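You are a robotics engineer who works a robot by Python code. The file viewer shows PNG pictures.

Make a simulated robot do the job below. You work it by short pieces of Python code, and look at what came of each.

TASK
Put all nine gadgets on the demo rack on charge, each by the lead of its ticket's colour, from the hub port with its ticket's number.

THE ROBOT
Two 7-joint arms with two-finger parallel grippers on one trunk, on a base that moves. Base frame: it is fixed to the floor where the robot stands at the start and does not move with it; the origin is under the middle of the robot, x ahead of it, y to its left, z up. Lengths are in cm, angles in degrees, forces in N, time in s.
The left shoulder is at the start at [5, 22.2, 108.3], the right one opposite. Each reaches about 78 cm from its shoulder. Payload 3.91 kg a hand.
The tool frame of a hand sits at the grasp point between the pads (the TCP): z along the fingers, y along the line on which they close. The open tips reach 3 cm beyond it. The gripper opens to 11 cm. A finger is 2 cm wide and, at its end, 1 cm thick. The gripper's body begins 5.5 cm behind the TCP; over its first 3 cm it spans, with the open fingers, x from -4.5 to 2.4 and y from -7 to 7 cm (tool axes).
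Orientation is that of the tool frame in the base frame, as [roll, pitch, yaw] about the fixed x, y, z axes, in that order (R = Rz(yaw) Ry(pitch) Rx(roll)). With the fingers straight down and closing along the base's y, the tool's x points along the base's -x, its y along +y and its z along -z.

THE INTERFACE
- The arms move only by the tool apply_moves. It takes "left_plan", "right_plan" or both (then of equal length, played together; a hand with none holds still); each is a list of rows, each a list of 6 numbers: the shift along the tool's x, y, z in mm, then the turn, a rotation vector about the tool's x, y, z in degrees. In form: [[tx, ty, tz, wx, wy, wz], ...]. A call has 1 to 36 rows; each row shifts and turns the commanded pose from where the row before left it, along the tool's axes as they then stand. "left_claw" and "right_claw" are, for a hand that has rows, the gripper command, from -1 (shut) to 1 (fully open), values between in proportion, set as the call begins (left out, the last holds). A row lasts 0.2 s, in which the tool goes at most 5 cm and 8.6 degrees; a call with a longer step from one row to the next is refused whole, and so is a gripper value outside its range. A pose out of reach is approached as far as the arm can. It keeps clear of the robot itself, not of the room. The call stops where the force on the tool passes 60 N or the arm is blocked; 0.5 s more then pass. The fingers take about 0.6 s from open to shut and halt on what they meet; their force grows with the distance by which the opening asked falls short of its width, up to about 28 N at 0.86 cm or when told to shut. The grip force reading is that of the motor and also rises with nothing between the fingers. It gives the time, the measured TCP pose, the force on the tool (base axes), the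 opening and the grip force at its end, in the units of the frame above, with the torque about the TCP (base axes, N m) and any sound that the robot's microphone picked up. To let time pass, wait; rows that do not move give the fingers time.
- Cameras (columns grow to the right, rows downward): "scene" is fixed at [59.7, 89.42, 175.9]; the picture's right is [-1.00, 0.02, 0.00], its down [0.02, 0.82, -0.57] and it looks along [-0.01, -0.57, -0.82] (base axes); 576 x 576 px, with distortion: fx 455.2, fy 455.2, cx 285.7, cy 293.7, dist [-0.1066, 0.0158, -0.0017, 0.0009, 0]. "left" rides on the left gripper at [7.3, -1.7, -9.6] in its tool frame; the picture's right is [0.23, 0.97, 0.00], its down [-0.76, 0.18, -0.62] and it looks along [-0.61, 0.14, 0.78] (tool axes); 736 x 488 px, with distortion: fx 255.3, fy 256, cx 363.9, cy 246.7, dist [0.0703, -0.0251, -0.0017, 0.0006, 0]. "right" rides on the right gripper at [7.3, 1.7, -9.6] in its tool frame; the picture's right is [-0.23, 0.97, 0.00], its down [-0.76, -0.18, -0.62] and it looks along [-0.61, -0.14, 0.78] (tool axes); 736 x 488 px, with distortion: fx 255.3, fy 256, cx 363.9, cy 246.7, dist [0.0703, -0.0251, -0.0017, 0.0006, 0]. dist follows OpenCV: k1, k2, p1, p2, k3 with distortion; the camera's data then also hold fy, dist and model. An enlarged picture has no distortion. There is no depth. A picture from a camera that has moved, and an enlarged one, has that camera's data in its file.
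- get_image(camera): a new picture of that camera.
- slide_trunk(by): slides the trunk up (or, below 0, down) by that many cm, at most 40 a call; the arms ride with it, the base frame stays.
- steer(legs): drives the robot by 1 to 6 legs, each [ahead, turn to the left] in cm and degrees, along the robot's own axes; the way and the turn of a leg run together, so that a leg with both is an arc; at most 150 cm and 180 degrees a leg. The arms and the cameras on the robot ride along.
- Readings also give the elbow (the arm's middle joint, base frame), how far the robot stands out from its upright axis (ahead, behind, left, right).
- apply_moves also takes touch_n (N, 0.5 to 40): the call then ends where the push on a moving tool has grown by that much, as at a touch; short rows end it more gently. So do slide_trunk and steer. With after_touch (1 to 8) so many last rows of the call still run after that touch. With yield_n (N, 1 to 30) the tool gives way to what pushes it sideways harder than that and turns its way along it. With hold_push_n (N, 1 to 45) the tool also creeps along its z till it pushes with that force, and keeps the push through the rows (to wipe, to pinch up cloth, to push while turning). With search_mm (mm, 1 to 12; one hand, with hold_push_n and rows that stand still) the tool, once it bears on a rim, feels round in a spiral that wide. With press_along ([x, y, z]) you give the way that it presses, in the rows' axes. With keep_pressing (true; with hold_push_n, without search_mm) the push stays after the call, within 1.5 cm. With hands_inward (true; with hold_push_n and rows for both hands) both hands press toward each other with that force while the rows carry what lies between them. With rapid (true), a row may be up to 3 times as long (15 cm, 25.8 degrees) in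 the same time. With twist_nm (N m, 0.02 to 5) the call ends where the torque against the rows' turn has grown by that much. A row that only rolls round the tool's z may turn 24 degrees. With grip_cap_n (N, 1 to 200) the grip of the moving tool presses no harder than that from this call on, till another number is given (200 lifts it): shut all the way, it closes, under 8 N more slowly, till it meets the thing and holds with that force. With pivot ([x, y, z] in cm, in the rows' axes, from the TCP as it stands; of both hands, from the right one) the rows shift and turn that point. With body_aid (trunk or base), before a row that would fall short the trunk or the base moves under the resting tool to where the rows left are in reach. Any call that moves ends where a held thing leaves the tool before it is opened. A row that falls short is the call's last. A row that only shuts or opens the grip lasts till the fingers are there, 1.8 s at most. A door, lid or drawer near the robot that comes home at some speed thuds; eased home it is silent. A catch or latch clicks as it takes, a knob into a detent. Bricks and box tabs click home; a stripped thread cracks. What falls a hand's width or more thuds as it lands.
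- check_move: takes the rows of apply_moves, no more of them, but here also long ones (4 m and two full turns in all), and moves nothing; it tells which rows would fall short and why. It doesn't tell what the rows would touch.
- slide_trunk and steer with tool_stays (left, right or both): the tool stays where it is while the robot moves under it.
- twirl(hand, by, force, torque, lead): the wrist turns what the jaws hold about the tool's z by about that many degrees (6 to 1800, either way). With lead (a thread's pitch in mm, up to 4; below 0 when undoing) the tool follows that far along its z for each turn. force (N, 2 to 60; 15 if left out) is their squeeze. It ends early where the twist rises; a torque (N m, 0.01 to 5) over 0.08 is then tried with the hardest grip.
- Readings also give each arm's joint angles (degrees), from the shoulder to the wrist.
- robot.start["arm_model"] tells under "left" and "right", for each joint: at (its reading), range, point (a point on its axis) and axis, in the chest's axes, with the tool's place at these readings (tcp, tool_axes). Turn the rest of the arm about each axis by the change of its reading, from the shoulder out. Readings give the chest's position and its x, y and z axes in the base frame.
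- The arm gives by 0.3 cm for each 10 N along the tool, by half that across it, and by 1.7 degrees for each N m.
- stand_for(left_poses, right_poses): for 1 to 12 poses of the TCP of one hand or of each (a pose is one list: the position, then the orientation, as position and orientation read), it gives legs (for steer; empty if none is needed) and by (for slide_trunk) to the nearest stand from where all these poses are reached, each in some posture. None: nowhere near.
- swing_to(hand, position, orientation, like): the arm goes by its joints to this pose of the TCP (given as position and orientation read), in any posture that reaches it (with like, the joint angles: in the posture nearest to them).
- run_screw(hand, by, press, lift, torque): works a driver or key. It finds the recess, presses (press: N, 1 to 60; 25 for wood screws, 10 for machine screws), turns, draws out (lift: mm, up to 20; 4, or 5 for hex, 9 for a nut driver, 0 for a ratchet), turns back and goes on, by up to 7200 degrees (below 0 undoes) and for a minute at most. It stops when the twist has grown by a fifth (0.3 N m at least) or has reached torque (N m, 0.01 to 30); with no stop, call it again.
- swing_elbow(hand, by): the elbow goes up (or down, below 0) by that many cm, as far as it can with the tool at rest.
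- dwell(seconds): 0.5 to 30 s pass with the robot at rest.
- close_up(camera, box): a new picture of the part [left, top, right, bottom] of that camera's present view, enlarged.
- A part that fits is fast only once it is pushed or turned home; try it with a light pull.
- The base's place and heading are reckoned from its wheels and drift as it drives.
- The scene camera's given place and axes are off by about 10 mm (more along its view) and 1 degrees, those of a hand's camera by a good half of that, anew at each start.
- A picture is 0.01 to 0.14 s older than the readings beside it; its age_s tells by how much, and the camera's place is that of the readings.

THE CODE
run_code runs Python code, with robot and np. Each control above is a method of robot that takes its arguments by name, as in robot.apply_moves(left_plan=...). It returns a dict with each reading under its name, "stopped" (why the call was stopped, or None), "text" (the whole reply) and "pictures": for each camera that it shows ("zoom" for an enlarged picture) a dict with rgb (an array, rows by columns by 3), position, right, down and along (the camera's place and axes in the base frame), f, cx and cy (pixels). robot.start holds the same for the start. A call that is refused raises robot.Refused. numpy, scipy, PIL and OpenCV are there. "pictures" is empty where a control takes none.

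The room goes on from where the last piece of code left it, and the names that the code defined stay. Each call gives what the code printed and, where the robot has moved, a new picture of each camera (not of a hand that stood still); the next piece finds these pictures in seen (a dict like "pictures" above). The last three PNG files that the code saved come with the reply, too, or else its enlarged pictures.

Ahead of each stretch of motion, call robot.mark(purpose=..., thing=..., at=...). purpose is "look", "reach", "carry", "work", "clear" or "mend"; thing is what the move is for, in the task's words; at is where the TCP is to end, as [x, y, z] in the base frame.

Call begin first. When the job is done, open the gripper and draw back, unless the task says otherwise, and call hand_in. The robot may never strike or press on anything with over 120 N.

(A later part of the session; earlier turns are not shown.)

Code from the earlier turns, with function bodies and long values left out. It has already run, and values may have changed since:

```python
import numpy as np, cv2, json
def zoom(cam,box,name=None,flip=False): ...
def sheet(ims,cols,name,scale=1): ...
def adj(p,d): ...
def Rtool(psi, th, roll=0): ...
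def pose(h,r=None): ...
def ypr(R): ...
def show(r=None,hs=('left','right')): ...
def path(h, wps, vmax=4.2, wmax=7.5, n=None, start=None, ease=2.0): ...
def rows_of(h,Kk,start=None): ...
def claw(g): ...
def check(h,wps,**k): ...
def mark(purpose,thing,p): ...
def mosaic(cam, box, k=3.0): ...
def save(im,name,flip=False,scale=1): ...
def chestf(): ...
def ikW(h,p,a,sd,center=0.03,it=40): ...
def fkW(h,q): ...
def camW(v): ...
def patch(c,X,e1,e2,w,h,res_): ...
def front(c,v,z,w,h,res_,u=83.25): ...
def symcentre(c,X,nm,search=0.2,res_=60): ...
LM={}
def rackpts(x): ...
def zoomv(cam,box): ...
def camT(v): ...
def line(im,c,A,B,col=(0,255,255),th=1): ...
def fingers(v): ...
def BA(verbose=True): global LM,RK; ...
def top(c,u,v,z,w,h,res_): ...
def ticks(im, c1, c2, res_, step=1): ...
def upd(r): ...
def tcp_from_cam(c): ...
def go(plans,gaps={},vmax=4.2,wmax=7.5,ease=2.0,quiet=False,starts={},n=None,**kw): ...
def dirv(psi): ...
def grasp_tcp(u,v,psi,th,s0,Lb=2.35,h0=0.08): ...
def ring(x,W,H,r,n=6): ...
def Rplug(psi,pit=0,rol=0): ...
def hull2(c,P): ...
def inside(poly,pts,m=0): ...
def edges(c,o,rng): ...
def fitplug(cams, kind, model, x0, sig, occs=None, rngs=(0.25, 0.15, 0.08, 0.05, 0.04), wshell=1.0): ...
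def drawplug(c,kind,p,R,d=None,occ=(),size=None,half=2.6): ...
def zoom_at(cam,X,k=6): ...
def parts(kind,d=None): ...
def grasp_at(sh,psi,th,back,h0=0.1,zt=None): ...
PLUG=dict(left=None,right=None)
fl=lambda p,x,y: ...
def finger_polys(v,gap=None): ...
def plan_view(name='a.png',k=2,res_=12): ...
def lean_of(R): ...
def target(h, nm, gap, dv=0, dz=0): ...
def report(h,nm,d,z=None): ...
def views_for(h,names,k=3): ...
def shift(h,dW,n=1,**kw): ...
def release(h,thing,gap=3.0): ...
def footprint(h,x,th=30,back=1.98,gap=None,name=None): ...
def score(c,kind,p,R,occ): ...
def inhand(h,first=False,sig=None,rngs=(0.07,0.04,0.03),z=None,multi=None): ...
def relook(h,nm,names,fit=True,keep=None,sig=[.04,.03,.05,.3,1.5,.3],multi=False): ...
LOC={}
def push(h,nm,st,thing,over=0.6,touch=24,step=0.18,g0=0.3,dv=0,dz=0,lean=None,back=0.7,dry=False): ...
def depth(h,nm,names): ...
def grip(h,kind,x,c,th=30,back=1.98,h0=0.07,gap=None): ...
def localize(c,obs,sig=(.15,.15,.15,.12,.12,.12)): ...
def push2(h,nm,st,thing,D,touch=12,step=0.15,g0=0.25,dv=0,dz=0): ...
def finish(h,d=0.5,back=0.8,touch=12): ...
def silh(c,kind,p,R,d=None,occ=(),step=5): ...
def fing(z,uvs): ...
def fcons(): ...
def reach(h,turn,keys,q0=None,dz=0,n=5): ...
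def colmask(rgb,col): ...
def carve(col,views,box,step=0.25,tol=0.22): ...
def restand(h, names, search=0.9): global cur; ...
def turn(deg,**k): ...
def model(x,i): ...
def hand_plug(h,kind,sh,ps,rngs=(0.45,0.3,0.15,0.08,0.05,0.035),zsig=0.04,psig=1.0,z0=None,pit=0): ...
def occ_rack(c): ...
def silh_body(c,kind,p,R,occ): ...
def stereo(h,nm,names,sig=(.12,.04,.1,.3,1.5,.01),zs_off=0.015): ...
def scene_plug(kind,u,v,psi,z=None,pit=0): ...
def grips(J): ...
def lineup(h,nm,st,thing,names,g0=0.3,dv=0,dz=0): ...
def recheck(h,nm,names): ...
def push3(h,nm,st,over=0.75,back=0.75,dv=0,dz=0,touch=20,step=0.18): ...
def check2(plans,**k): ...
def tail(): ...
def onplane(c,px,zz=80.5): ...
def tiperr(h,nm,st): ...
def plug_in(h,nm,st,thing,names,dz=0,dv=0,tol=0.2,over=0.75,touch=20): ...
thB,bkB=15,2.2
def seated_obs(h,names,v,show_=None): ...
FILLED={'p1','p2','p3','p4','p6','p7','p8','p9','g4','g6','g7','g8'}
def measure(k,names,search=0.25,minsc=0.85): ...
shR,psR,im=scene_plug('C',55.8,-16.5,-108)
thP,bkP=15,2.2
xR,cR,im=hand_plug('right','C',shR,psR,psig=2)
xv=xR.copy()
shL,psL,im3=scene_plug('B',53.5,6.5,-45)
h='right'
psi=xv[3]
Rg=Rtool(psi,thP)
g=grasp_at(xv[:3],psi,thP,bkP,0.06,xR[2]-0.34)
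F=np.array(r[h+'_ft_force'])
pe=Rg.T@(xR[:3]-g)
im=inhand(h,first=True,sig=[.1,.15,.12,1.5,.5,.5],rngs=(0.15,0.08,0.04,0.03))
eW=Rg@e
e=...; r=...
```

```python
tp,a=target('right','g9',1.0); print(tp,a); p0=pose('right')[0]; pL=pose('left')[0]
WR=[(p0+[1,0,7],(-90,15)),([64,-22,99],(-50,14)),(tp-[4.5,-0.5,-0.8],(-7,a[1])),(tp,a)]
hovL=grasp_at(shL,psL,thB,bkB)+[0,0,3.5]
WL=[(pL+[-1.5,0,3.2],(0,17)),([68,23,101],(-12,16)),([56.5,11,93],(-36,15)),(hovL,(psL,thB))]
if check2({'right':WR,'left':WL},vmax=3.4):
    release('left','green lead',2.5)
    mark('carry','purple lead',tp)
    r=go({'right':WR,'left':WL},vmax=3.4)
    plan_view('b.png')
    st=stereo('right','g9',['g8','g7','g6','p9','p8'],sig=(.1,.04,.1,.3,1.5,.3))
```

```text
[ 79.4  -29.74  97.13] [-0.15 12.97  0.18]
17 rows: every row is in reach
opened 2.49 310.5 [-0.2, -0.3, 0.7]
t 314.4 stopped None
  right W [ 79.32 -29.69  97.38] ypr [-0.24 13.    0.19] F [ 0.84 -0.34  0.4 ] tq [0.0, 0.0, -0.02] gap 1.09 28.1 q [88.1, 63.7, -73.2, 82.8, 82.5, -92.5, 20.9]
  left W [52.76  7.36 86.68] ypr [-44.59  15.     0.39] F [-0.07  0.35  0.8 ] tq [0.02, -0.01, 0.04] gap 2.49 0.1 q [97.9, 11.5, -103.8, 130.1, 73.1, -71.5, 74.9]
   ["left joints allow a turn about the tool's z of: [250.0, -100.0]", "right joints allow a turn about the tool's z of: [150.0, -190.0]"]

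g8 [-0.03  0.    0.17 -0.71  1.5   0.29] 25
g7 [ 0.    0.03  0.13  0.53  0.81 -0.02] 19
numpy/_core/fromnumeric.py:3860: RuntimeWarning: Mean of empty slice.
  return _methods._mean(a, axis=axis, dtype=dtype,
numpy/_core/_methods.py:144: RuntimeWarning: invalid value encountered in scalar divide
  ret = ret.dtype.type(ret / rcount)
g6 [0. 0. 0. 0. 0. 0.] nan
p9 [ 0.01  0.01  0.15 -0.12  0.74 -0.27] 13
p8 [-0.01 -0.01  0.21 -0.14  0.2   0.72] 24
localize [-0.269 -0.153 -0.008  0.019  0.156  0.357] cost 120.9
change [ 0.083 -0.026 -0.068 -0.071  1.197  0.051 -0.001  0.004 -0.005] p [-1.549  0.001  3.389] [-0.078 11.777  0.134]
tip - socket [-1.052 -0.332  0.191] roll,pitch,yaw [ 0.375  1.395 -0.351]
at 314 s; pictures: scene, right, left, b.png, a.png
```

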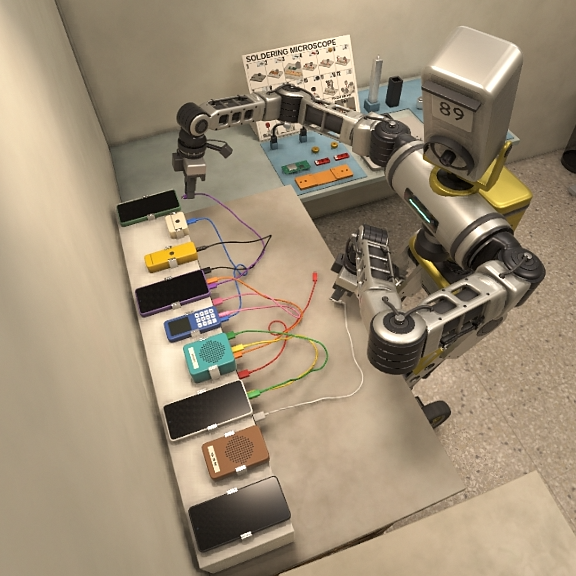

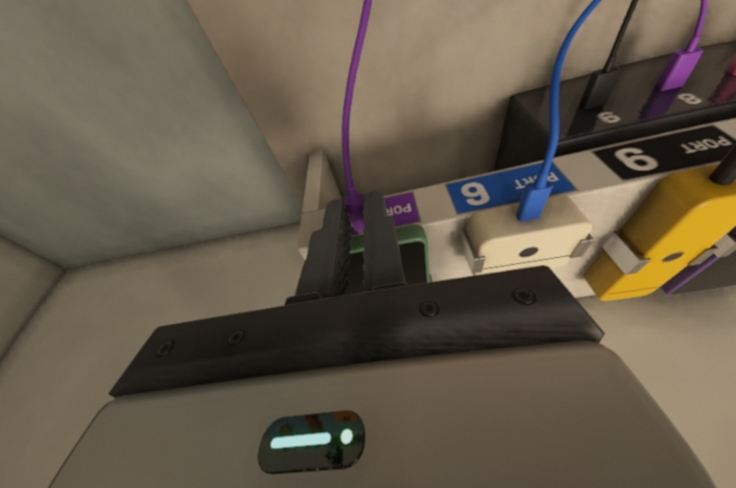

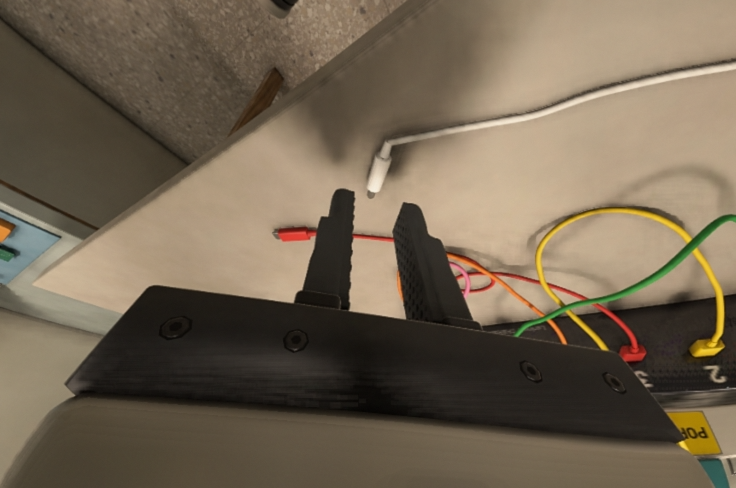

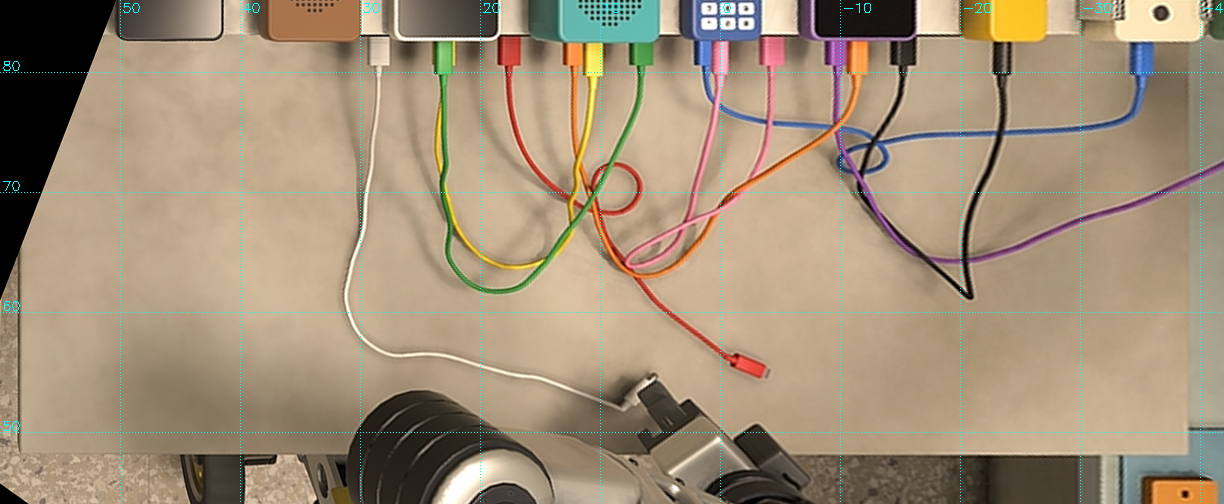

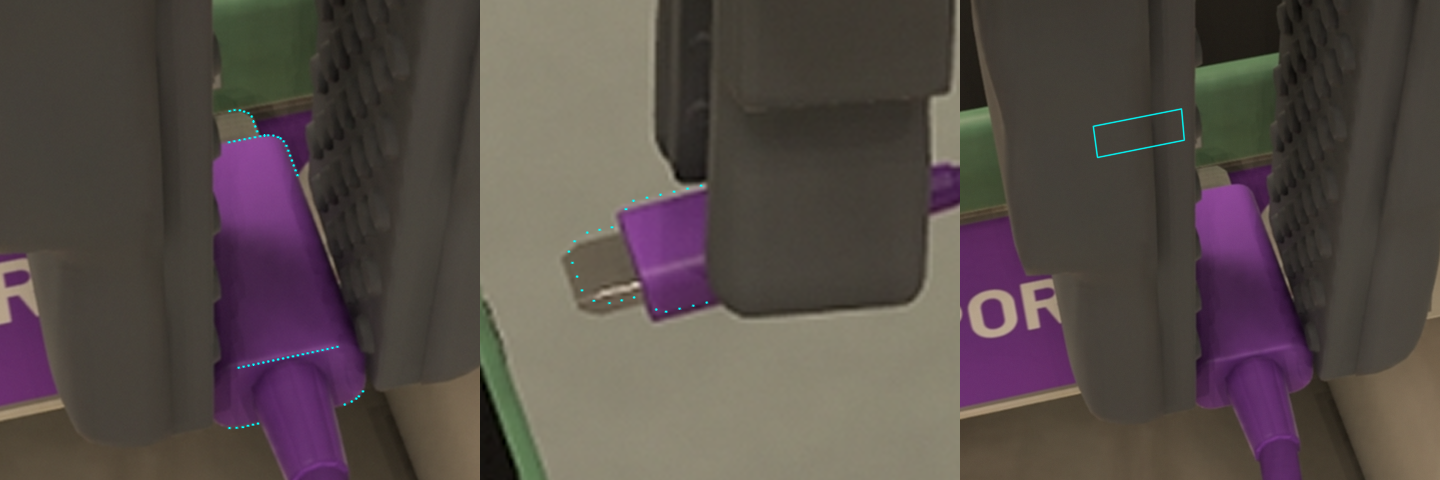

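```python
PLUG['right'].update(p=np.array([-1.483,0.027,3.305]),R=Rtool(-0.148,12.975,0.184).T)
st=stereo('right','g9',['g8','p8','p9'],sig=(.1,.04,.1,.3,1.5,.3),zs_off=0.04)
z=zoomv('right',[335,215,385,248]); c=adj(camW(z),LOC['right']); im=z['rgb'].copy()
q=[LM['g9']+[0,a_*1.05/2,b*.48/2] for a_,b in[(1,1),(-1,1),(-1,-1),(1,-1)]]
for i in range(4): line(im,c,q[i],q[(i+1)%4])
save(np.clip(im*1.5,0,255).astype(np.uint8),'b.png',flip=True)
```

```text
g8 [-0.03  0.    0.17 -0.71  1.5   0.29] 25
p8 [-0.01 -0.01  0.21 -0.14  0.2   0.74] 24
p9 [ 0.01  0.01  0.15 -0.12  0.74 -0.26] 13
localize [ 0.041 -0.035  0.222  0.235  0.045 -0.129] cost 9.4
change [-0.008 -0.011  0.016 -0.044  0.707  0.039  0.    -0.016  0.019] p [-1.479  0.016  3.287] [-0.103 12.268  0.147]
tip - socket [-0.877 -0.098  0.183] roll,pitch,yaw [-0.029  0.606 -0.087]
at 314 s; pictures: a.png, b.png
```

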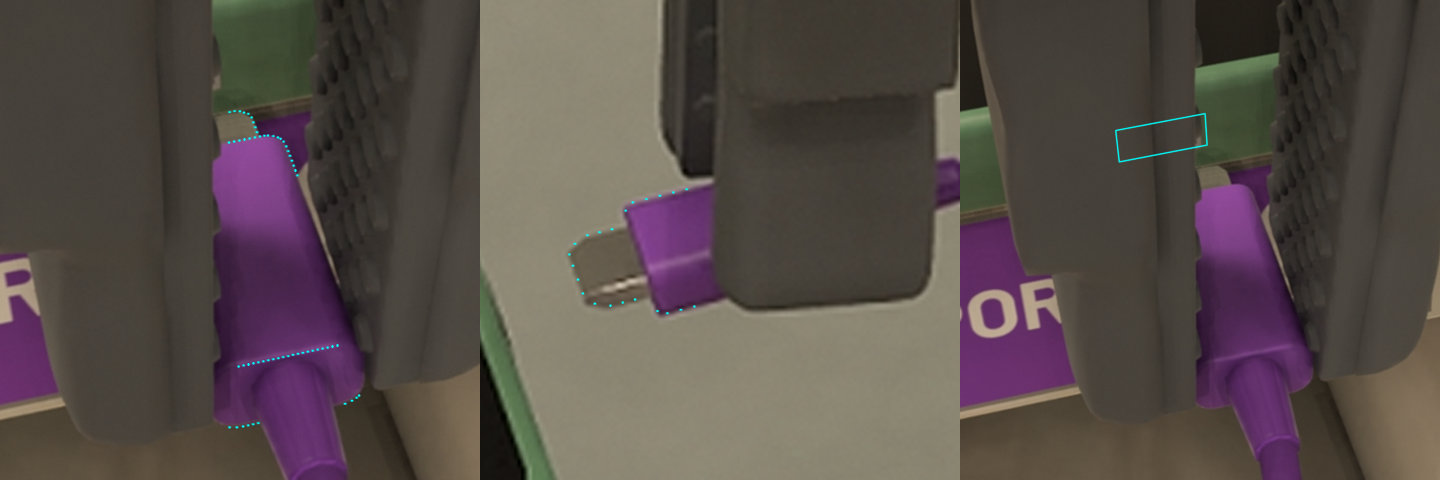

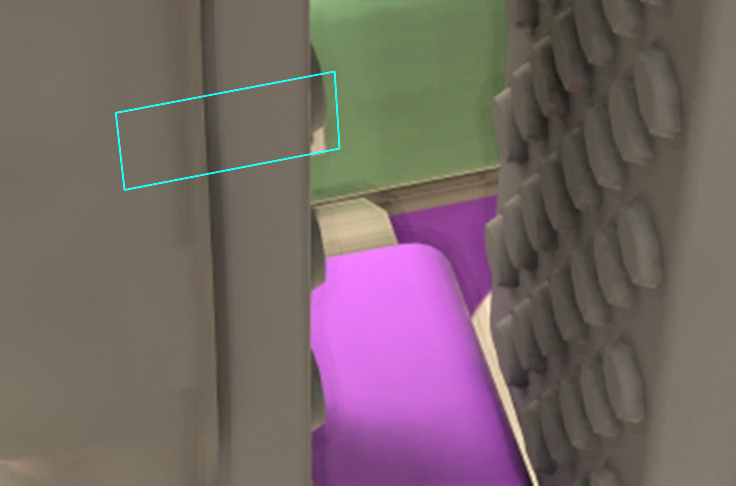

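```python
st=lineup('right','g9',st,'purple lead',['g8','p8','p9'],dv=0.04)
st=stereo('right','g9',['g8','p8','p9'],sig=(.03,.02,.03,.2,.5,.2),zs_off=0.04)
z=zoomv('right',[335,215,385,248]); c=adj(camW(z),LOC['right']); im=z['rgb'].copy()
for i in range(4): line(im,c,q[i],q[(i+1)%4])
save(np.clip(im*1.5,0,255).astype(np.uint8),'b.png',flip=True)
```

```text
g8 [-0.04 -0.01 -0.02 -0.62  1.52  0.42] 24
p8 [-0.03  0.03  0.01 -0.23  0.47  0.94] 24
p9 [-0.01  0.02 -0.05 -0.08  1.   -0.05] 14
localize [ 0.121  0.109  0.161  0.264 -0.022 -0.142] cost 10.3
tip - socket [-0.243  0.21   0.013] roll,pitch,yaw [0.135 0.227 0.266]

g8 [-0.04 -0.01 -0.02 -0.62  1.51  0.42] 24
p8 [-0.03  0.03  0.01 -0.23  0.47  0.94] 23
p9 [-0.01  0.02 -0.05 -0.08  0.99 -0.05] 14
localize [ 0.12   0.108  0.161  0.261 -0.021 -0.142] cost 10.1
change [ 0.001 -0.001  0.005 -0.023  0.059  0.013 -0.005 -0.015  0.018] p [-1.481  0.014  3.283] [-0.079 12.206  0.136]
tip - socket [-0.242  0.208  0.019] roll,pitch,yaw [0.148 0.289 0.244]
at 315 s; pictures: scene, right, a.png, b.png
```

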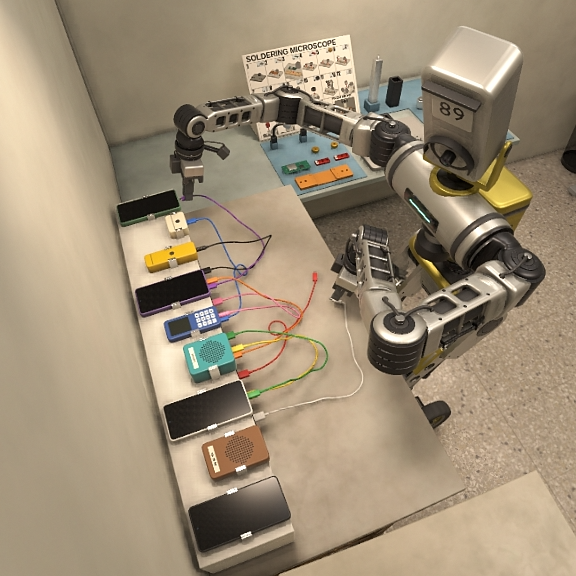

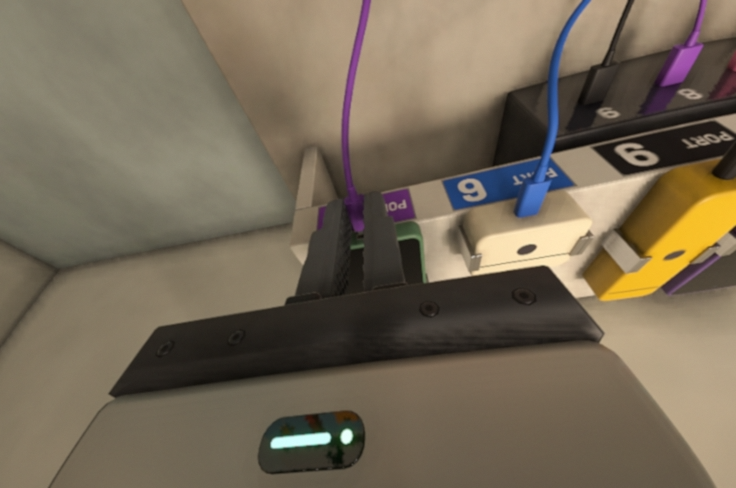

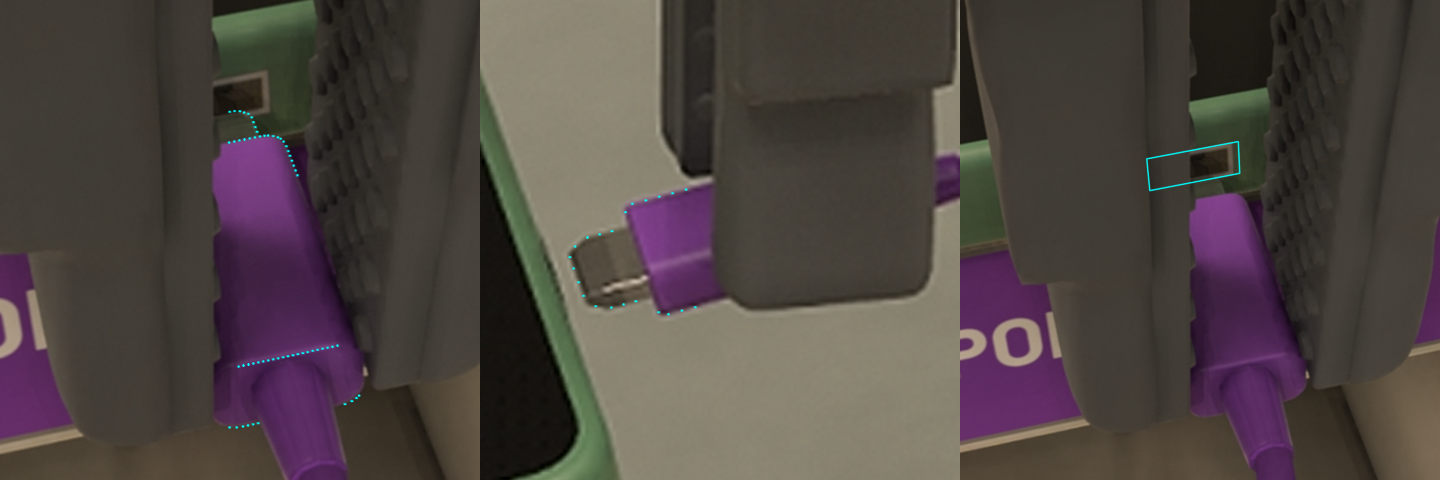

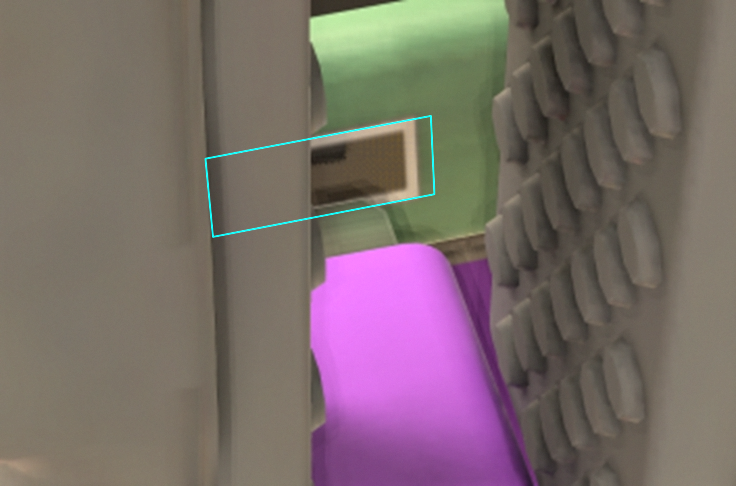

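```python
r=push3('right','g9',st,over=0.75,dv=0.06,dz=0.01)
st=recheck('right','g9',['g8','p8','p9'])
xL,cL,im=hand_plug('left','B',shL,psL); sheet([im,footprint('left',xL,thB,bkB)],2,'b.png')
```

```text
t 318.1 stopped None
  right W [ 81.13 -29.57  97.2 ] ypr [-0.08 12.7  -0.39] F [ 1.91 -0.88 -0.7 ] tq [-0.04, -0.08, -0.07] gap 1.09 27.8 q [88.2, 60.1, -73.2, 77.7, 81.2, -92.8, 18.9]
   ["right joints allow a turn about the tool's z of: [150.0, -190.0]", 'heard: snap']

g8 [-0.05 -0.06  0.05 -0.62  1.72  0.47] 24
p8 [-0.03  0.01  0.02 -0.27  0.45  0.94] 23
p9 [-0.01 -0.01 -0.03 -0.01  0.9   0.06] 14
localize [ 0.174  0.026  0.231  0.27   0.011 -0.058] cost 7.8
tip - socket [ 0.931  0.084 -0.078] roll,pitch,yaw [-0.399  0.168  0.175]
plug [ 54.006   6.096  80.554 -44.53   -0.842  -0.   ] score [30, 30, 30, 30, 30]
at 318 s; pictures: scene, right, a.png, b.png
```

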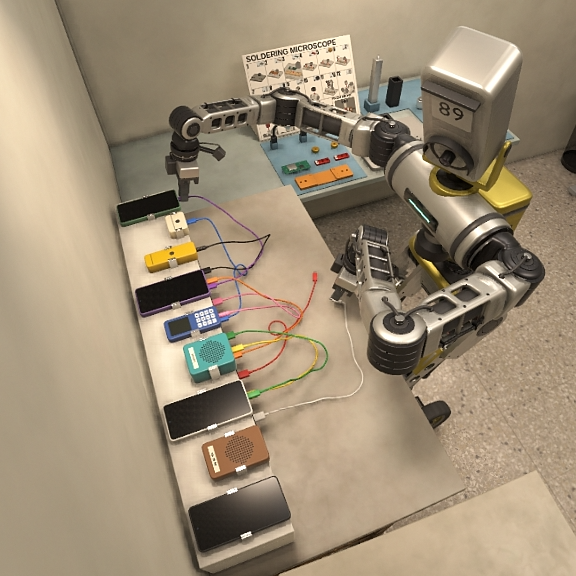

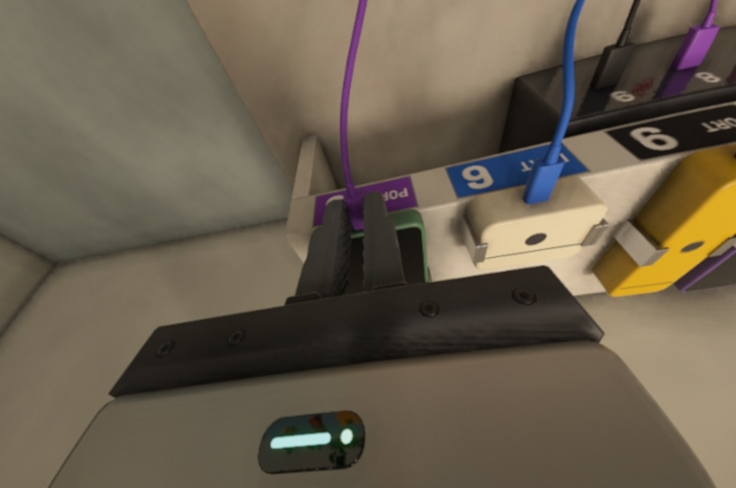

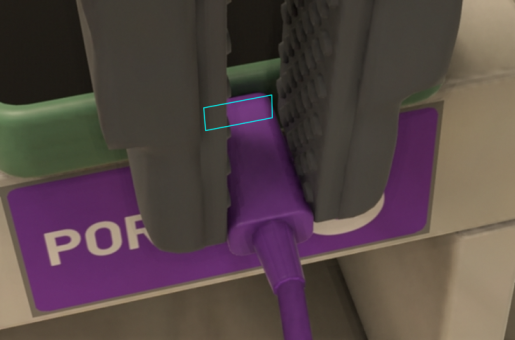

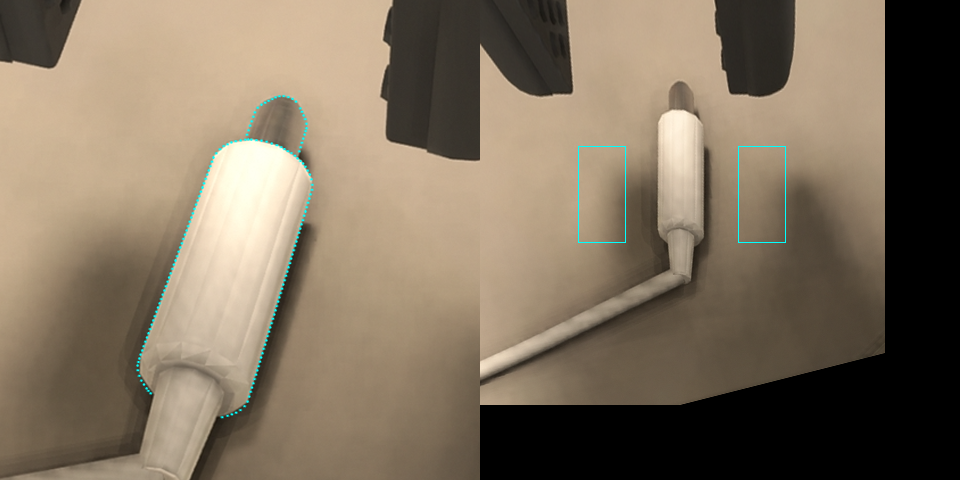

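```python
FILLED.add('g9')
im=inhand('right',rngs=(0.3,0.15,0.08,0.04,0.03),sig=[.3,.03,.05,.5,2,.5]); save(im,'b.png')
mark('reach','white lead',grasp_at(xL[:3],xL[3],thB,bkB))
grips({'left':dict(kind='B',x=xL,c=cL,th=thB,back=bkB,h0=0.1)})
```

```text
in hand: score 17.4 change [-0.167  0.001  0.009 -0.023  2.496  0.03 ] p [-1.319  0.015  3.239] level lean [-0.061  9.71   0.103]
left force at table [-0.7  0.   0.1] None
in hand: score 29.8 change [ 0.125 -0.088 -0.017 -0.    -0.144 -0.089] p [-1.344 -0.128  3.184] level lean [ 0.    15.985  0.089]
residual W [ 0.03 -0.15 -0.02]
t 320.0 stopped None
  left W [52.67  7.77 83.39] ypr [-44.34  15.2   -0.19] F [ 0.58  0.63 -0.5 ] tq [0.0, -0.04, -0.01] gap 0.86 27.5 q [93.8, 11.9, -108.3, 129.7, 66.3, -69.6, 76.1]
   ["left joints allow a turn about the tool's z of: [270.0, -130.0]"]
in hand: score 31.7 change [ 0.007  0.017  0.027 -0.022 -0.166 -0.001] p [-1.359 -0.023  3.159] level lean [ 0.022 16.008  0.001]
at 320 s; pictures: scene, left, b.png, a.png
```

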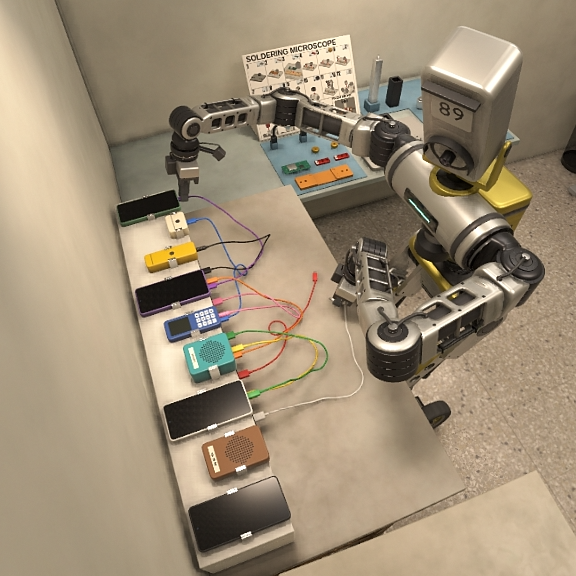

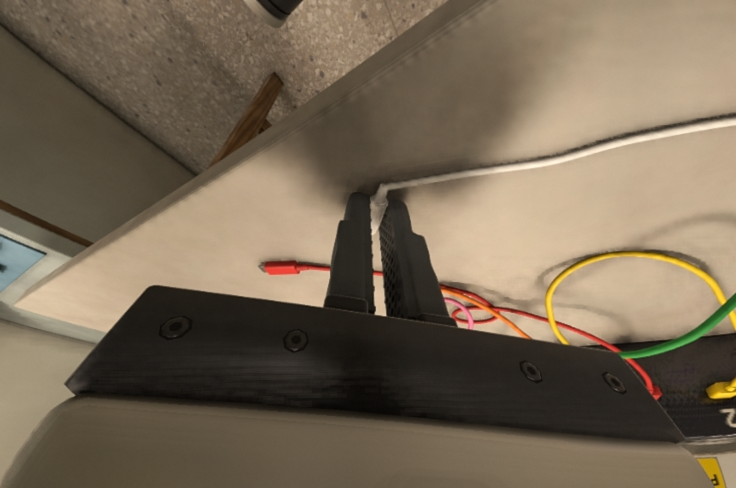

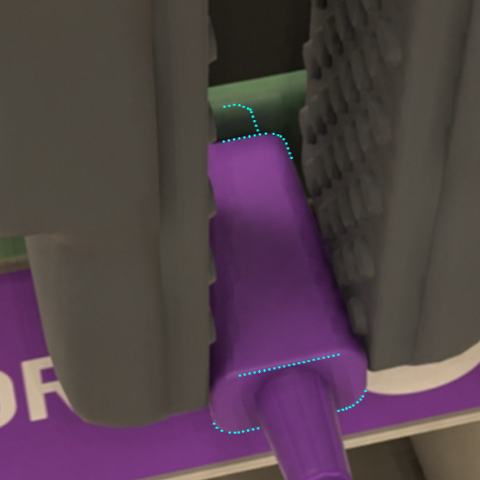

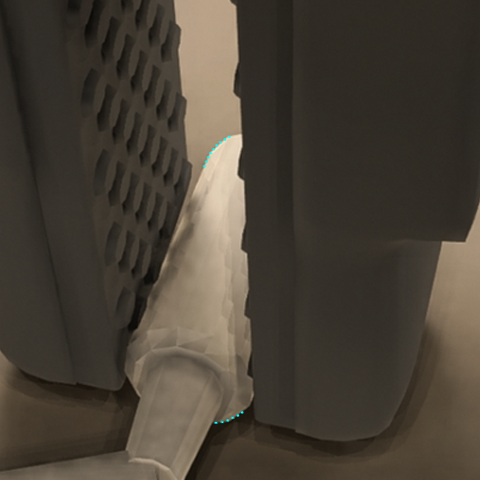

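```python
tp,a=target('left','g2',1.0); print(tp,a); pL=pose('left')[0]; p0=pose('right')[0]
WL=[(pL+[0.5,2.5,6],(-40,15)),([58,29,97],(-20,15)),([70,38.3,99],(-4,16)),(tp,a)]
WR=[(p0+[-1.5,0,3.2],(0,13)),([72,-30.5,106],(0,18)),([60,-31,110],(0,25))]
if check2({'right':WR,'left':WL},vmax=3.6):
    release('right','purple lead',3.0)
    mark('carry','white lead',tp)
    r=go({'right':WR,'left':WL},{'right':11},vmax=3.6)
    st=stereo('left','g2',['g1','g3','p1','p2'])
```

```text
[79.15 38.94 97.5 ] [ 0.02 16.01  0.  ]
17 rows: every row is in reach
opened 2.99 321.0 [-0.4, -0.6, 0.2]
t 324.9 stopped None
  right W [ 59.82 -31.1  110.26] ypr [ 0.12 24.7   0.45] F [-0.17  0.93  0.2 ] tq [0.01, 0.0, 0.02] gap 10.99 0.0 q [98.4, 95.2, -55.0, 119.5, 100.1, -105.8, 28.7]
  left W [79.34 38.72 97.74] ypr [-0.53 16.    0.19] F [-0.02  0.22  0.3 ] tq [-0.03, 0.0, -0.02] gap 0.86 28.3 q [105.8, 49.0, -99.1, 87.2, 90.8, -80.3, 35.0]
   ["left joints allow a turn about the tool's z of: [200.0, -130.0]", "right joints allow a turn about the tool's z of: [140.0, -200.0]"]
tmp g1 1.00 [-0.14  0.01] | 
g3 [-0.03 -0.12  0.08  0.14  0.77 -0.66] 24
p1 [-0.02 -0.17  0.09 -0.05  0.42 -0.13] 30
p2 [-0.02 -0.15  0.09 -0.26  0.26 -0.26] 32
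localize [ 0.125 -0.026  0.035 -0.079  0.057  0.111] cost 3.9
change [-0.003 -0.007  0.008  0.015  0.14   0.     0.001 -0.003  0.001] p [-1.358 -0.03   3.151] [ 0.008 15.867  0.003]
tip - socket [-0.79  -0.282  0.106] roll,pitch,yaw [ 0.307  0.198 -0.5  ]
at 325 s; pictures: scene, right, left, a.png
```

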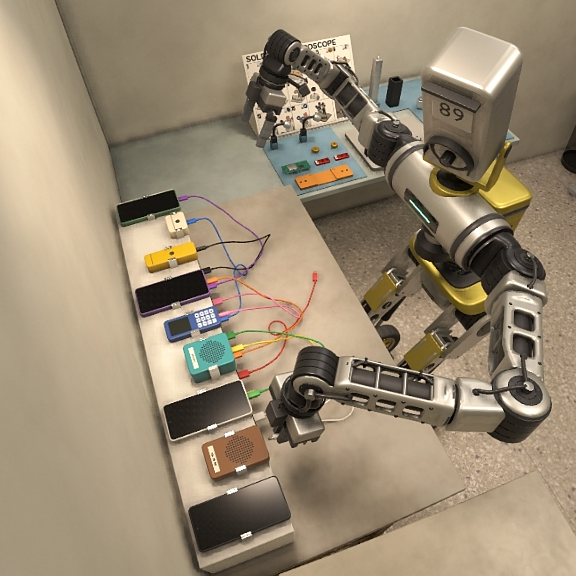

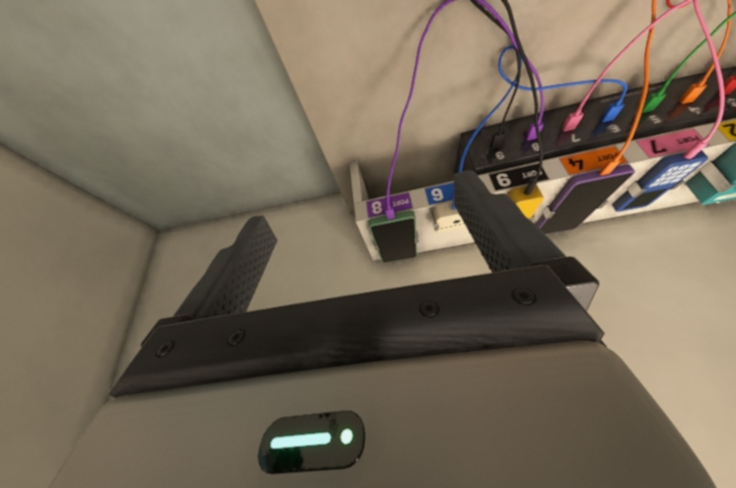

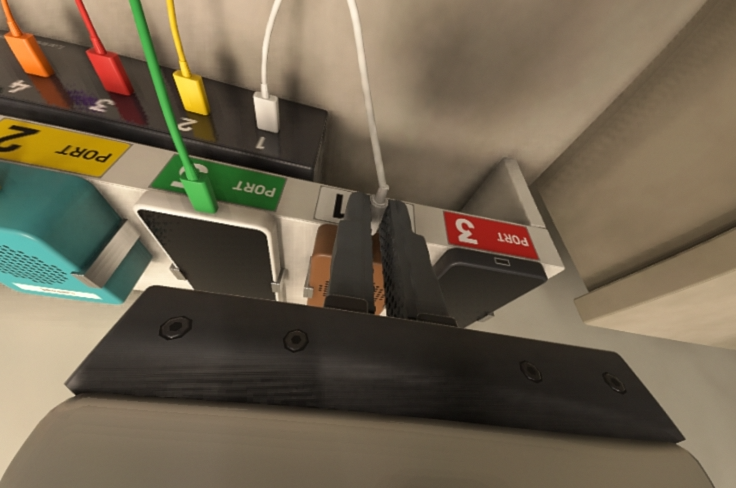

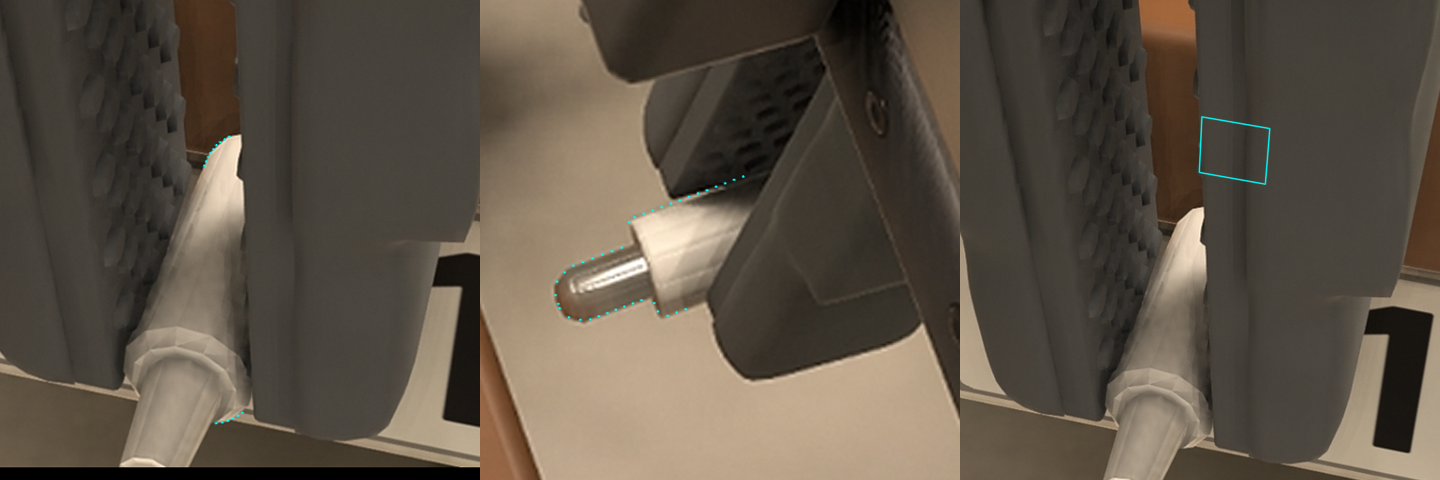

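```python
st=plug_in('left','g2',st,'white lead',['g1','g3','p1','p2'],dz=0.02)
shL,psL,im=scene_plug('C',55.5,-2.5,-115); print(shL,psL); save(im,'b.png')
```

```text
tmp g1 1.00 [ 0.07 -0.06] | 
g3 [-0.03  0.11 -0.04  0.14  0.69 -0.58] 25
p1 [-0.01  0.1  -0.02 -0.08  0.31 -0.13] 29
p2 [-0.01  0.12 -0.04 -0.32  0.16 -0.12] 32
localize [-0.064  0.026 -0.073 -0.027 -0.05  -0.008] cost 2.6
tip - socket [-0.298 -0.018  0.01 ] roll,pitch,yaw [-0.16   0.026 -0.058]
t 328.8 stopped None
  left W [81.12 39.05 97.56] ypr [ 0.46 15.7   0.19] F [0.19 1.54 0.2 ] tq [0.04, 0.01, 0.04] gap 0.86 28.0 q [104.5, 46.2, -98.4, 81.6, 90.8, -80.4, 33.3]
   ["left joints allow a turn about the tool's z of: [200.0, -140.0]", 'heard: snap']
tmp g1 1.00 [ 0.05 -0.15] | 
g3 [-0.05 -0.08 -0.07  0.84  1.12 -0.44] 23
p1 [-0.06 -0.09 -0.09  0.03  0.77 -0.03] 26
p2 [-0.06 -0.1  -0.1  -0.12  0.46 -0.29] 31
localize [ 0.038  0.08   0.046 -0.079 -0.024  0.06 ] cost 3.6
tip - socket [ 0.932 -0.012  0.014] roll,pitch,yaw [ 0.267 -0.048  0.477]
[55.06 -3.35 80.46] -112.35762304723703
at 329 s; pictures: scene, left, a.png, b.png
```

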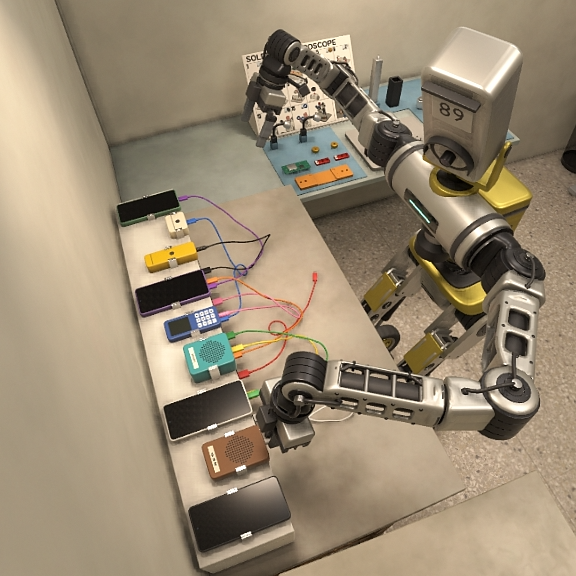

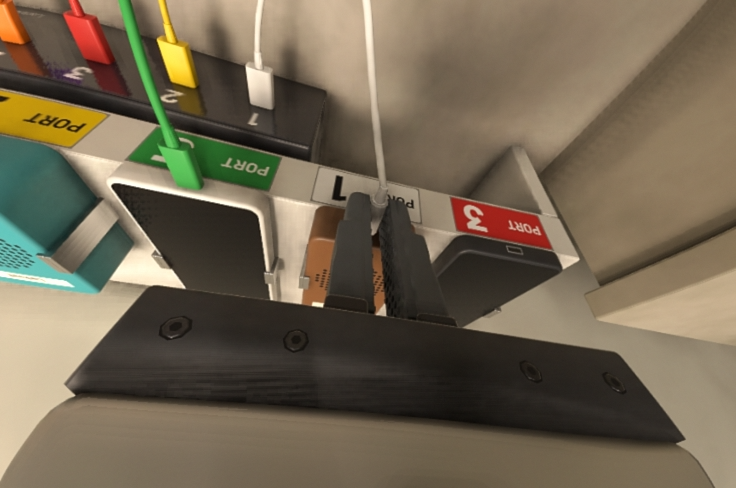

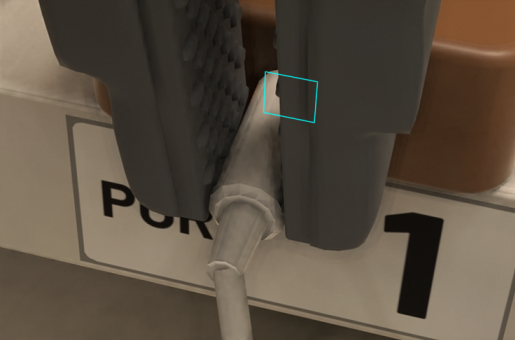

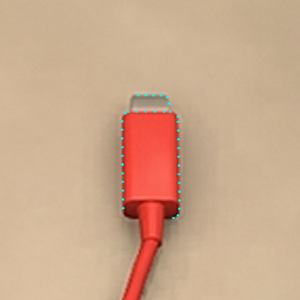

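```python
FILLED.add('g2')
zoom('scene',[232,282,332,382],'a.png')
pL=pose('left')[0]; thC,bkC=15,2.2; hovL=grasp_at(shL,psL,thC,bkC)+[0,0,3.5]
WL=[(pL+[-1.5,0,3.2],(0,16)),([68,31,102],(-22,15)),([58,10,96],(-75,15)),(hovL+[0,0.8,2],(psL*0.96,thC)),(hovL,(psL,thC))]
check('left',WL+[(hovL-[0,0,3.5],(psL,thC))])
```

```text
left 20 rows: every row is in reach
at 329 s; pictures: scene, a.png
```

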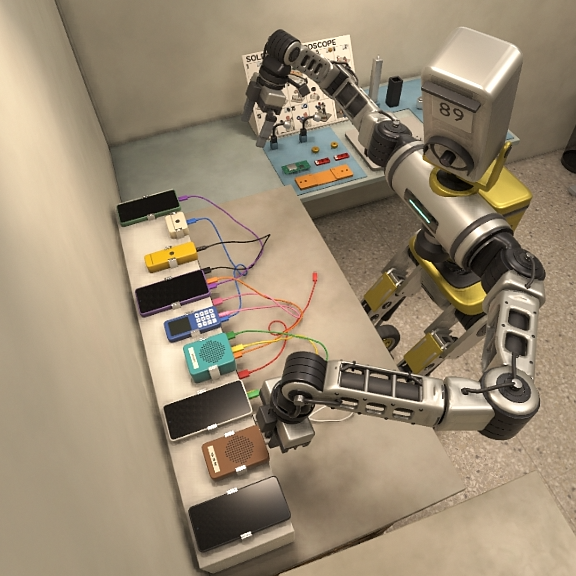

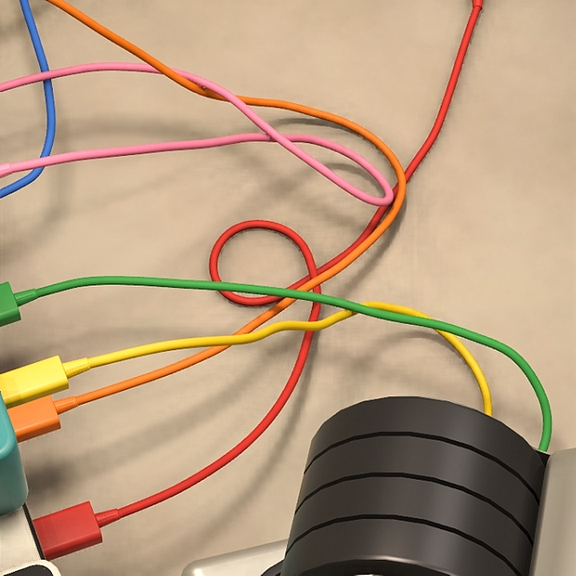

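```python
release('left','white lead',2.6)
mark('reach','red lead',hovL-[0,0,3.5])
r=go({'left':WL},wmax=8)
xL,cL,im=hand_plug('left','C',shL,psL,psig=2); sheet([im,footprint('left',xL,thC,bkC)],2,'a.png')
```

```text
opened 2.59 329.4 [-0.2, 0.4, 0.3]
t 333.5 stopped None
  left W [55.76 -1.3  87.13] ypr [-112.12   15.1    -0.1 ] F [-0.24  0.2  -0.6 ] tq [-0.01, 0.02, 0.0] gap 2.59 0.1 q [91.5, 1.6, -96.6, 103.0, 93.9, -68.7, -14.5]
   ["left joints allow a turn about the tool's z of: [150.0, -190.0]"]
plug [  55.076   -3.273   80.441 -112.555    0.608   -0.458] score [30, 30, 30, 30, 30]
at 333 s; pictures: scene, left, a.png
```

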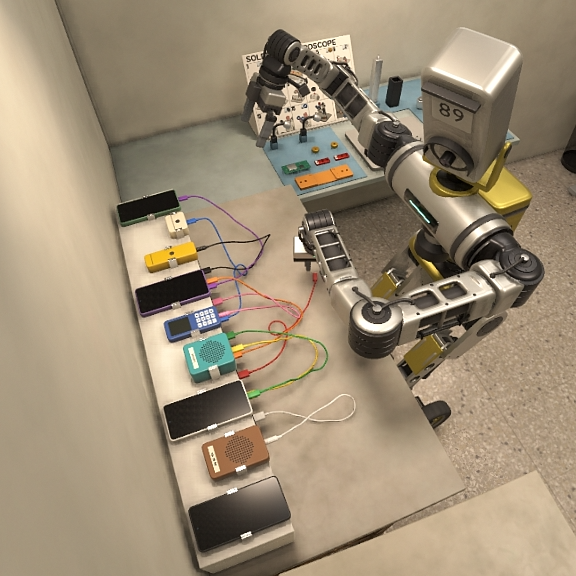

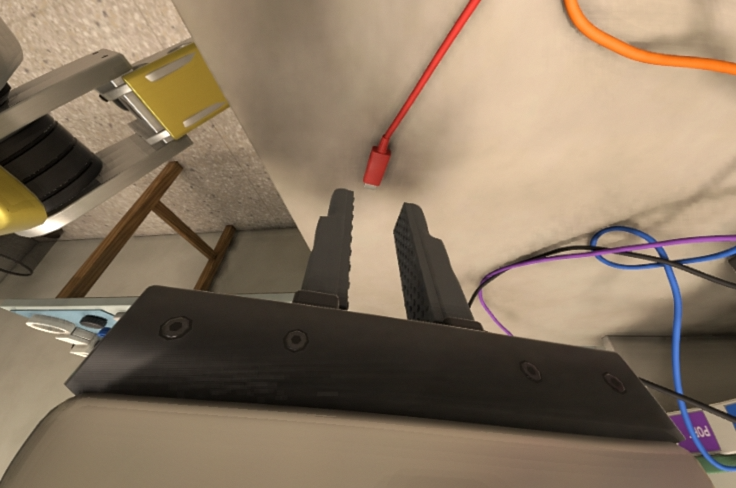

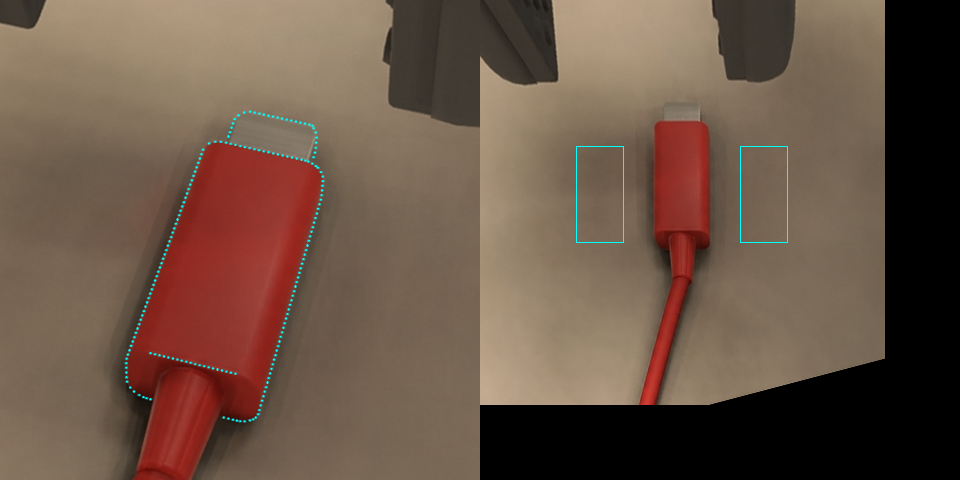

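```python
grips({'left':dict(kind='C',x=xL,c=cL,th=thC,back=bkC,h0=0.07)})
plan_view('b.png');
```

```text
left force at table [-0.1  0.4  0.3] None
in hand: score 30.3 change [-0.099 -0.149  0.067 -0.104 -0.325 -0.074] p [-1.116 -0.188  3.168] level lean [ 0.107 14.717  0.532]
residual W [-0.1   0.15  0.07]
t 335.5 stopped None
  left W [55.78 -1.31 83.32] ypr [-112.44   15.     -0.19] F [-0.06  0.13 -0.5 ] tq [0.01, 0.02, -0.04] gap 1.1 27.8 q [88.2, 1.1, -101.1, 101.6, 90.1, -64.9, -15.5]
   ["left joints allow a turn about the tool's z of: [150.0, -190.0]"]
in hand: score 24.9 change [ 0.021  0.019  0.056  0.076  0.443 -0.041] p [-1.15  -0.021  3.119] level lean [-0.076 13.949  0.04 ]
at 336 s; pictures: scene, left, a.png, b.png
```

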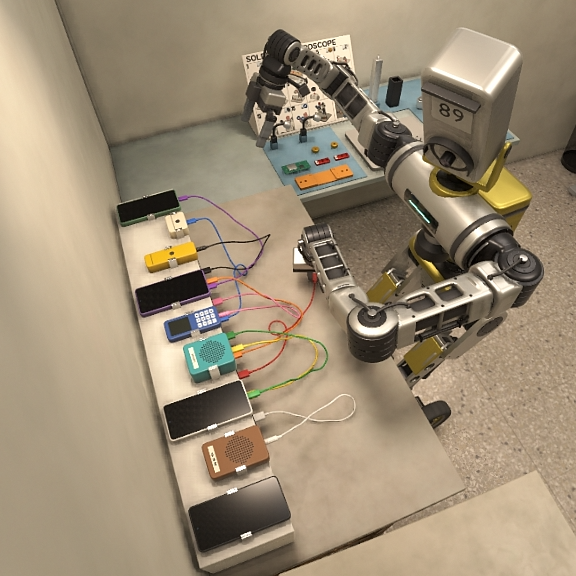

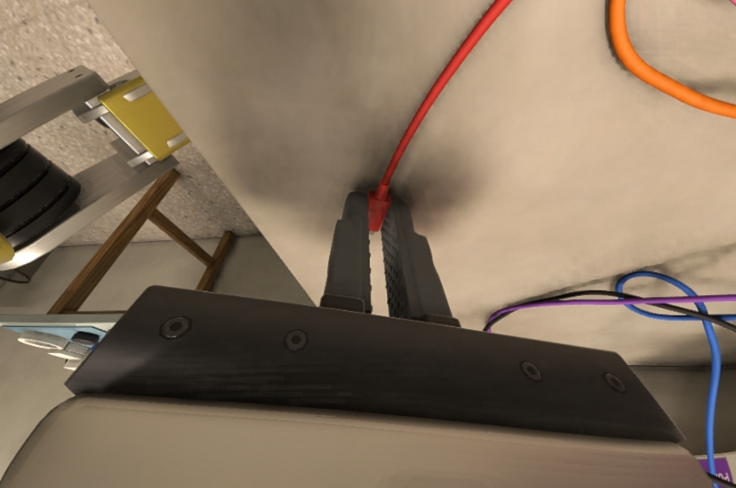

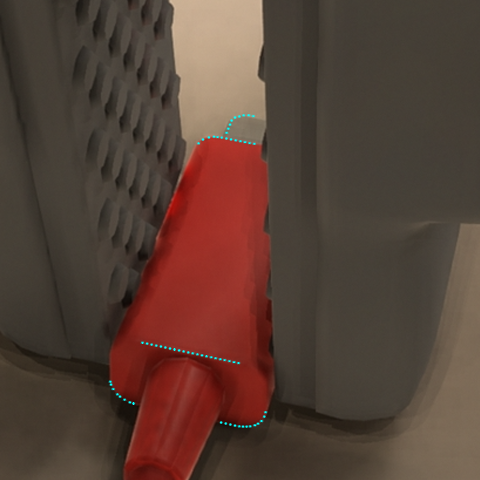

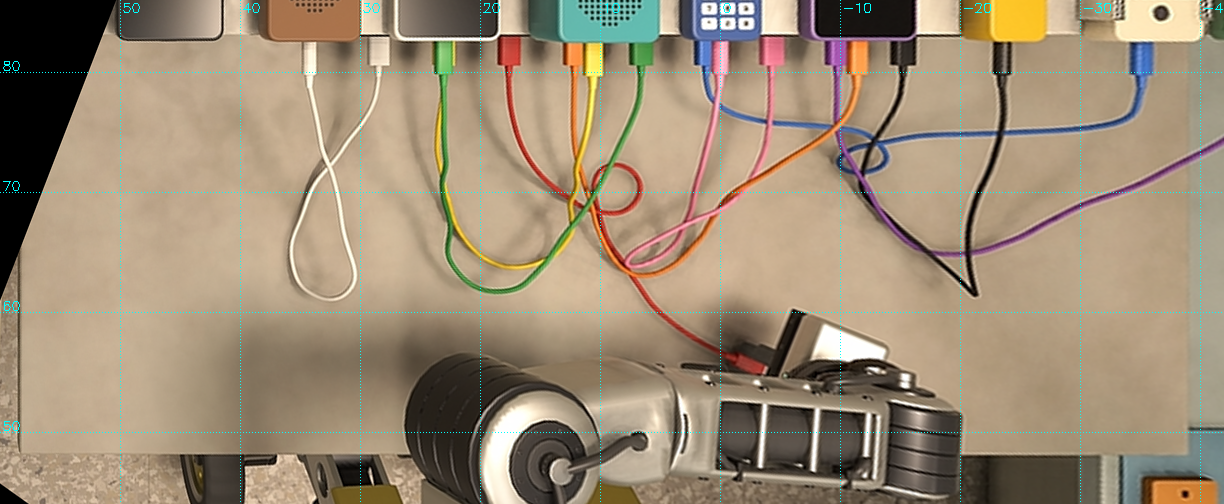

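```python
tp,a=target('left','g1',1.0); print(tp,a); pL=pose('left')[0]
W1=[(pL+[-0.5,2.5,5],(-102,15)),([55,18,93],(-60,15)),([59,35,96],(-22,14)),([69,45.5,97.3],(-2,14))]
check('left',W1+[(tp,a),(tp+[2.3,0,0],a)])
mark('carry','red lead',tp)
r=go({'left':W1},vmax=3.4)
plan_view('b.png');
```

```text
[79.71 48.74 97.  ] [-0.08 13.95  0.04]
left 21 rows: every row is in reach
t 339.8 stopped None
  left W [69.71 45.4  96.97] ypr [-2.51 13.8  -0.49] F [ 0.43 -0.28  0.  ] tq [0.04, -0.04, 0.02] gap 1.1 28.0 q [108.1, 71.0, -98.4, 106.3, 91.5, -84.5, 30.3]
   ["left joints allow a turn about the tool's z of: [200.0, -140.0]"]
at 340 s; pictures: scene, left, b.png
```

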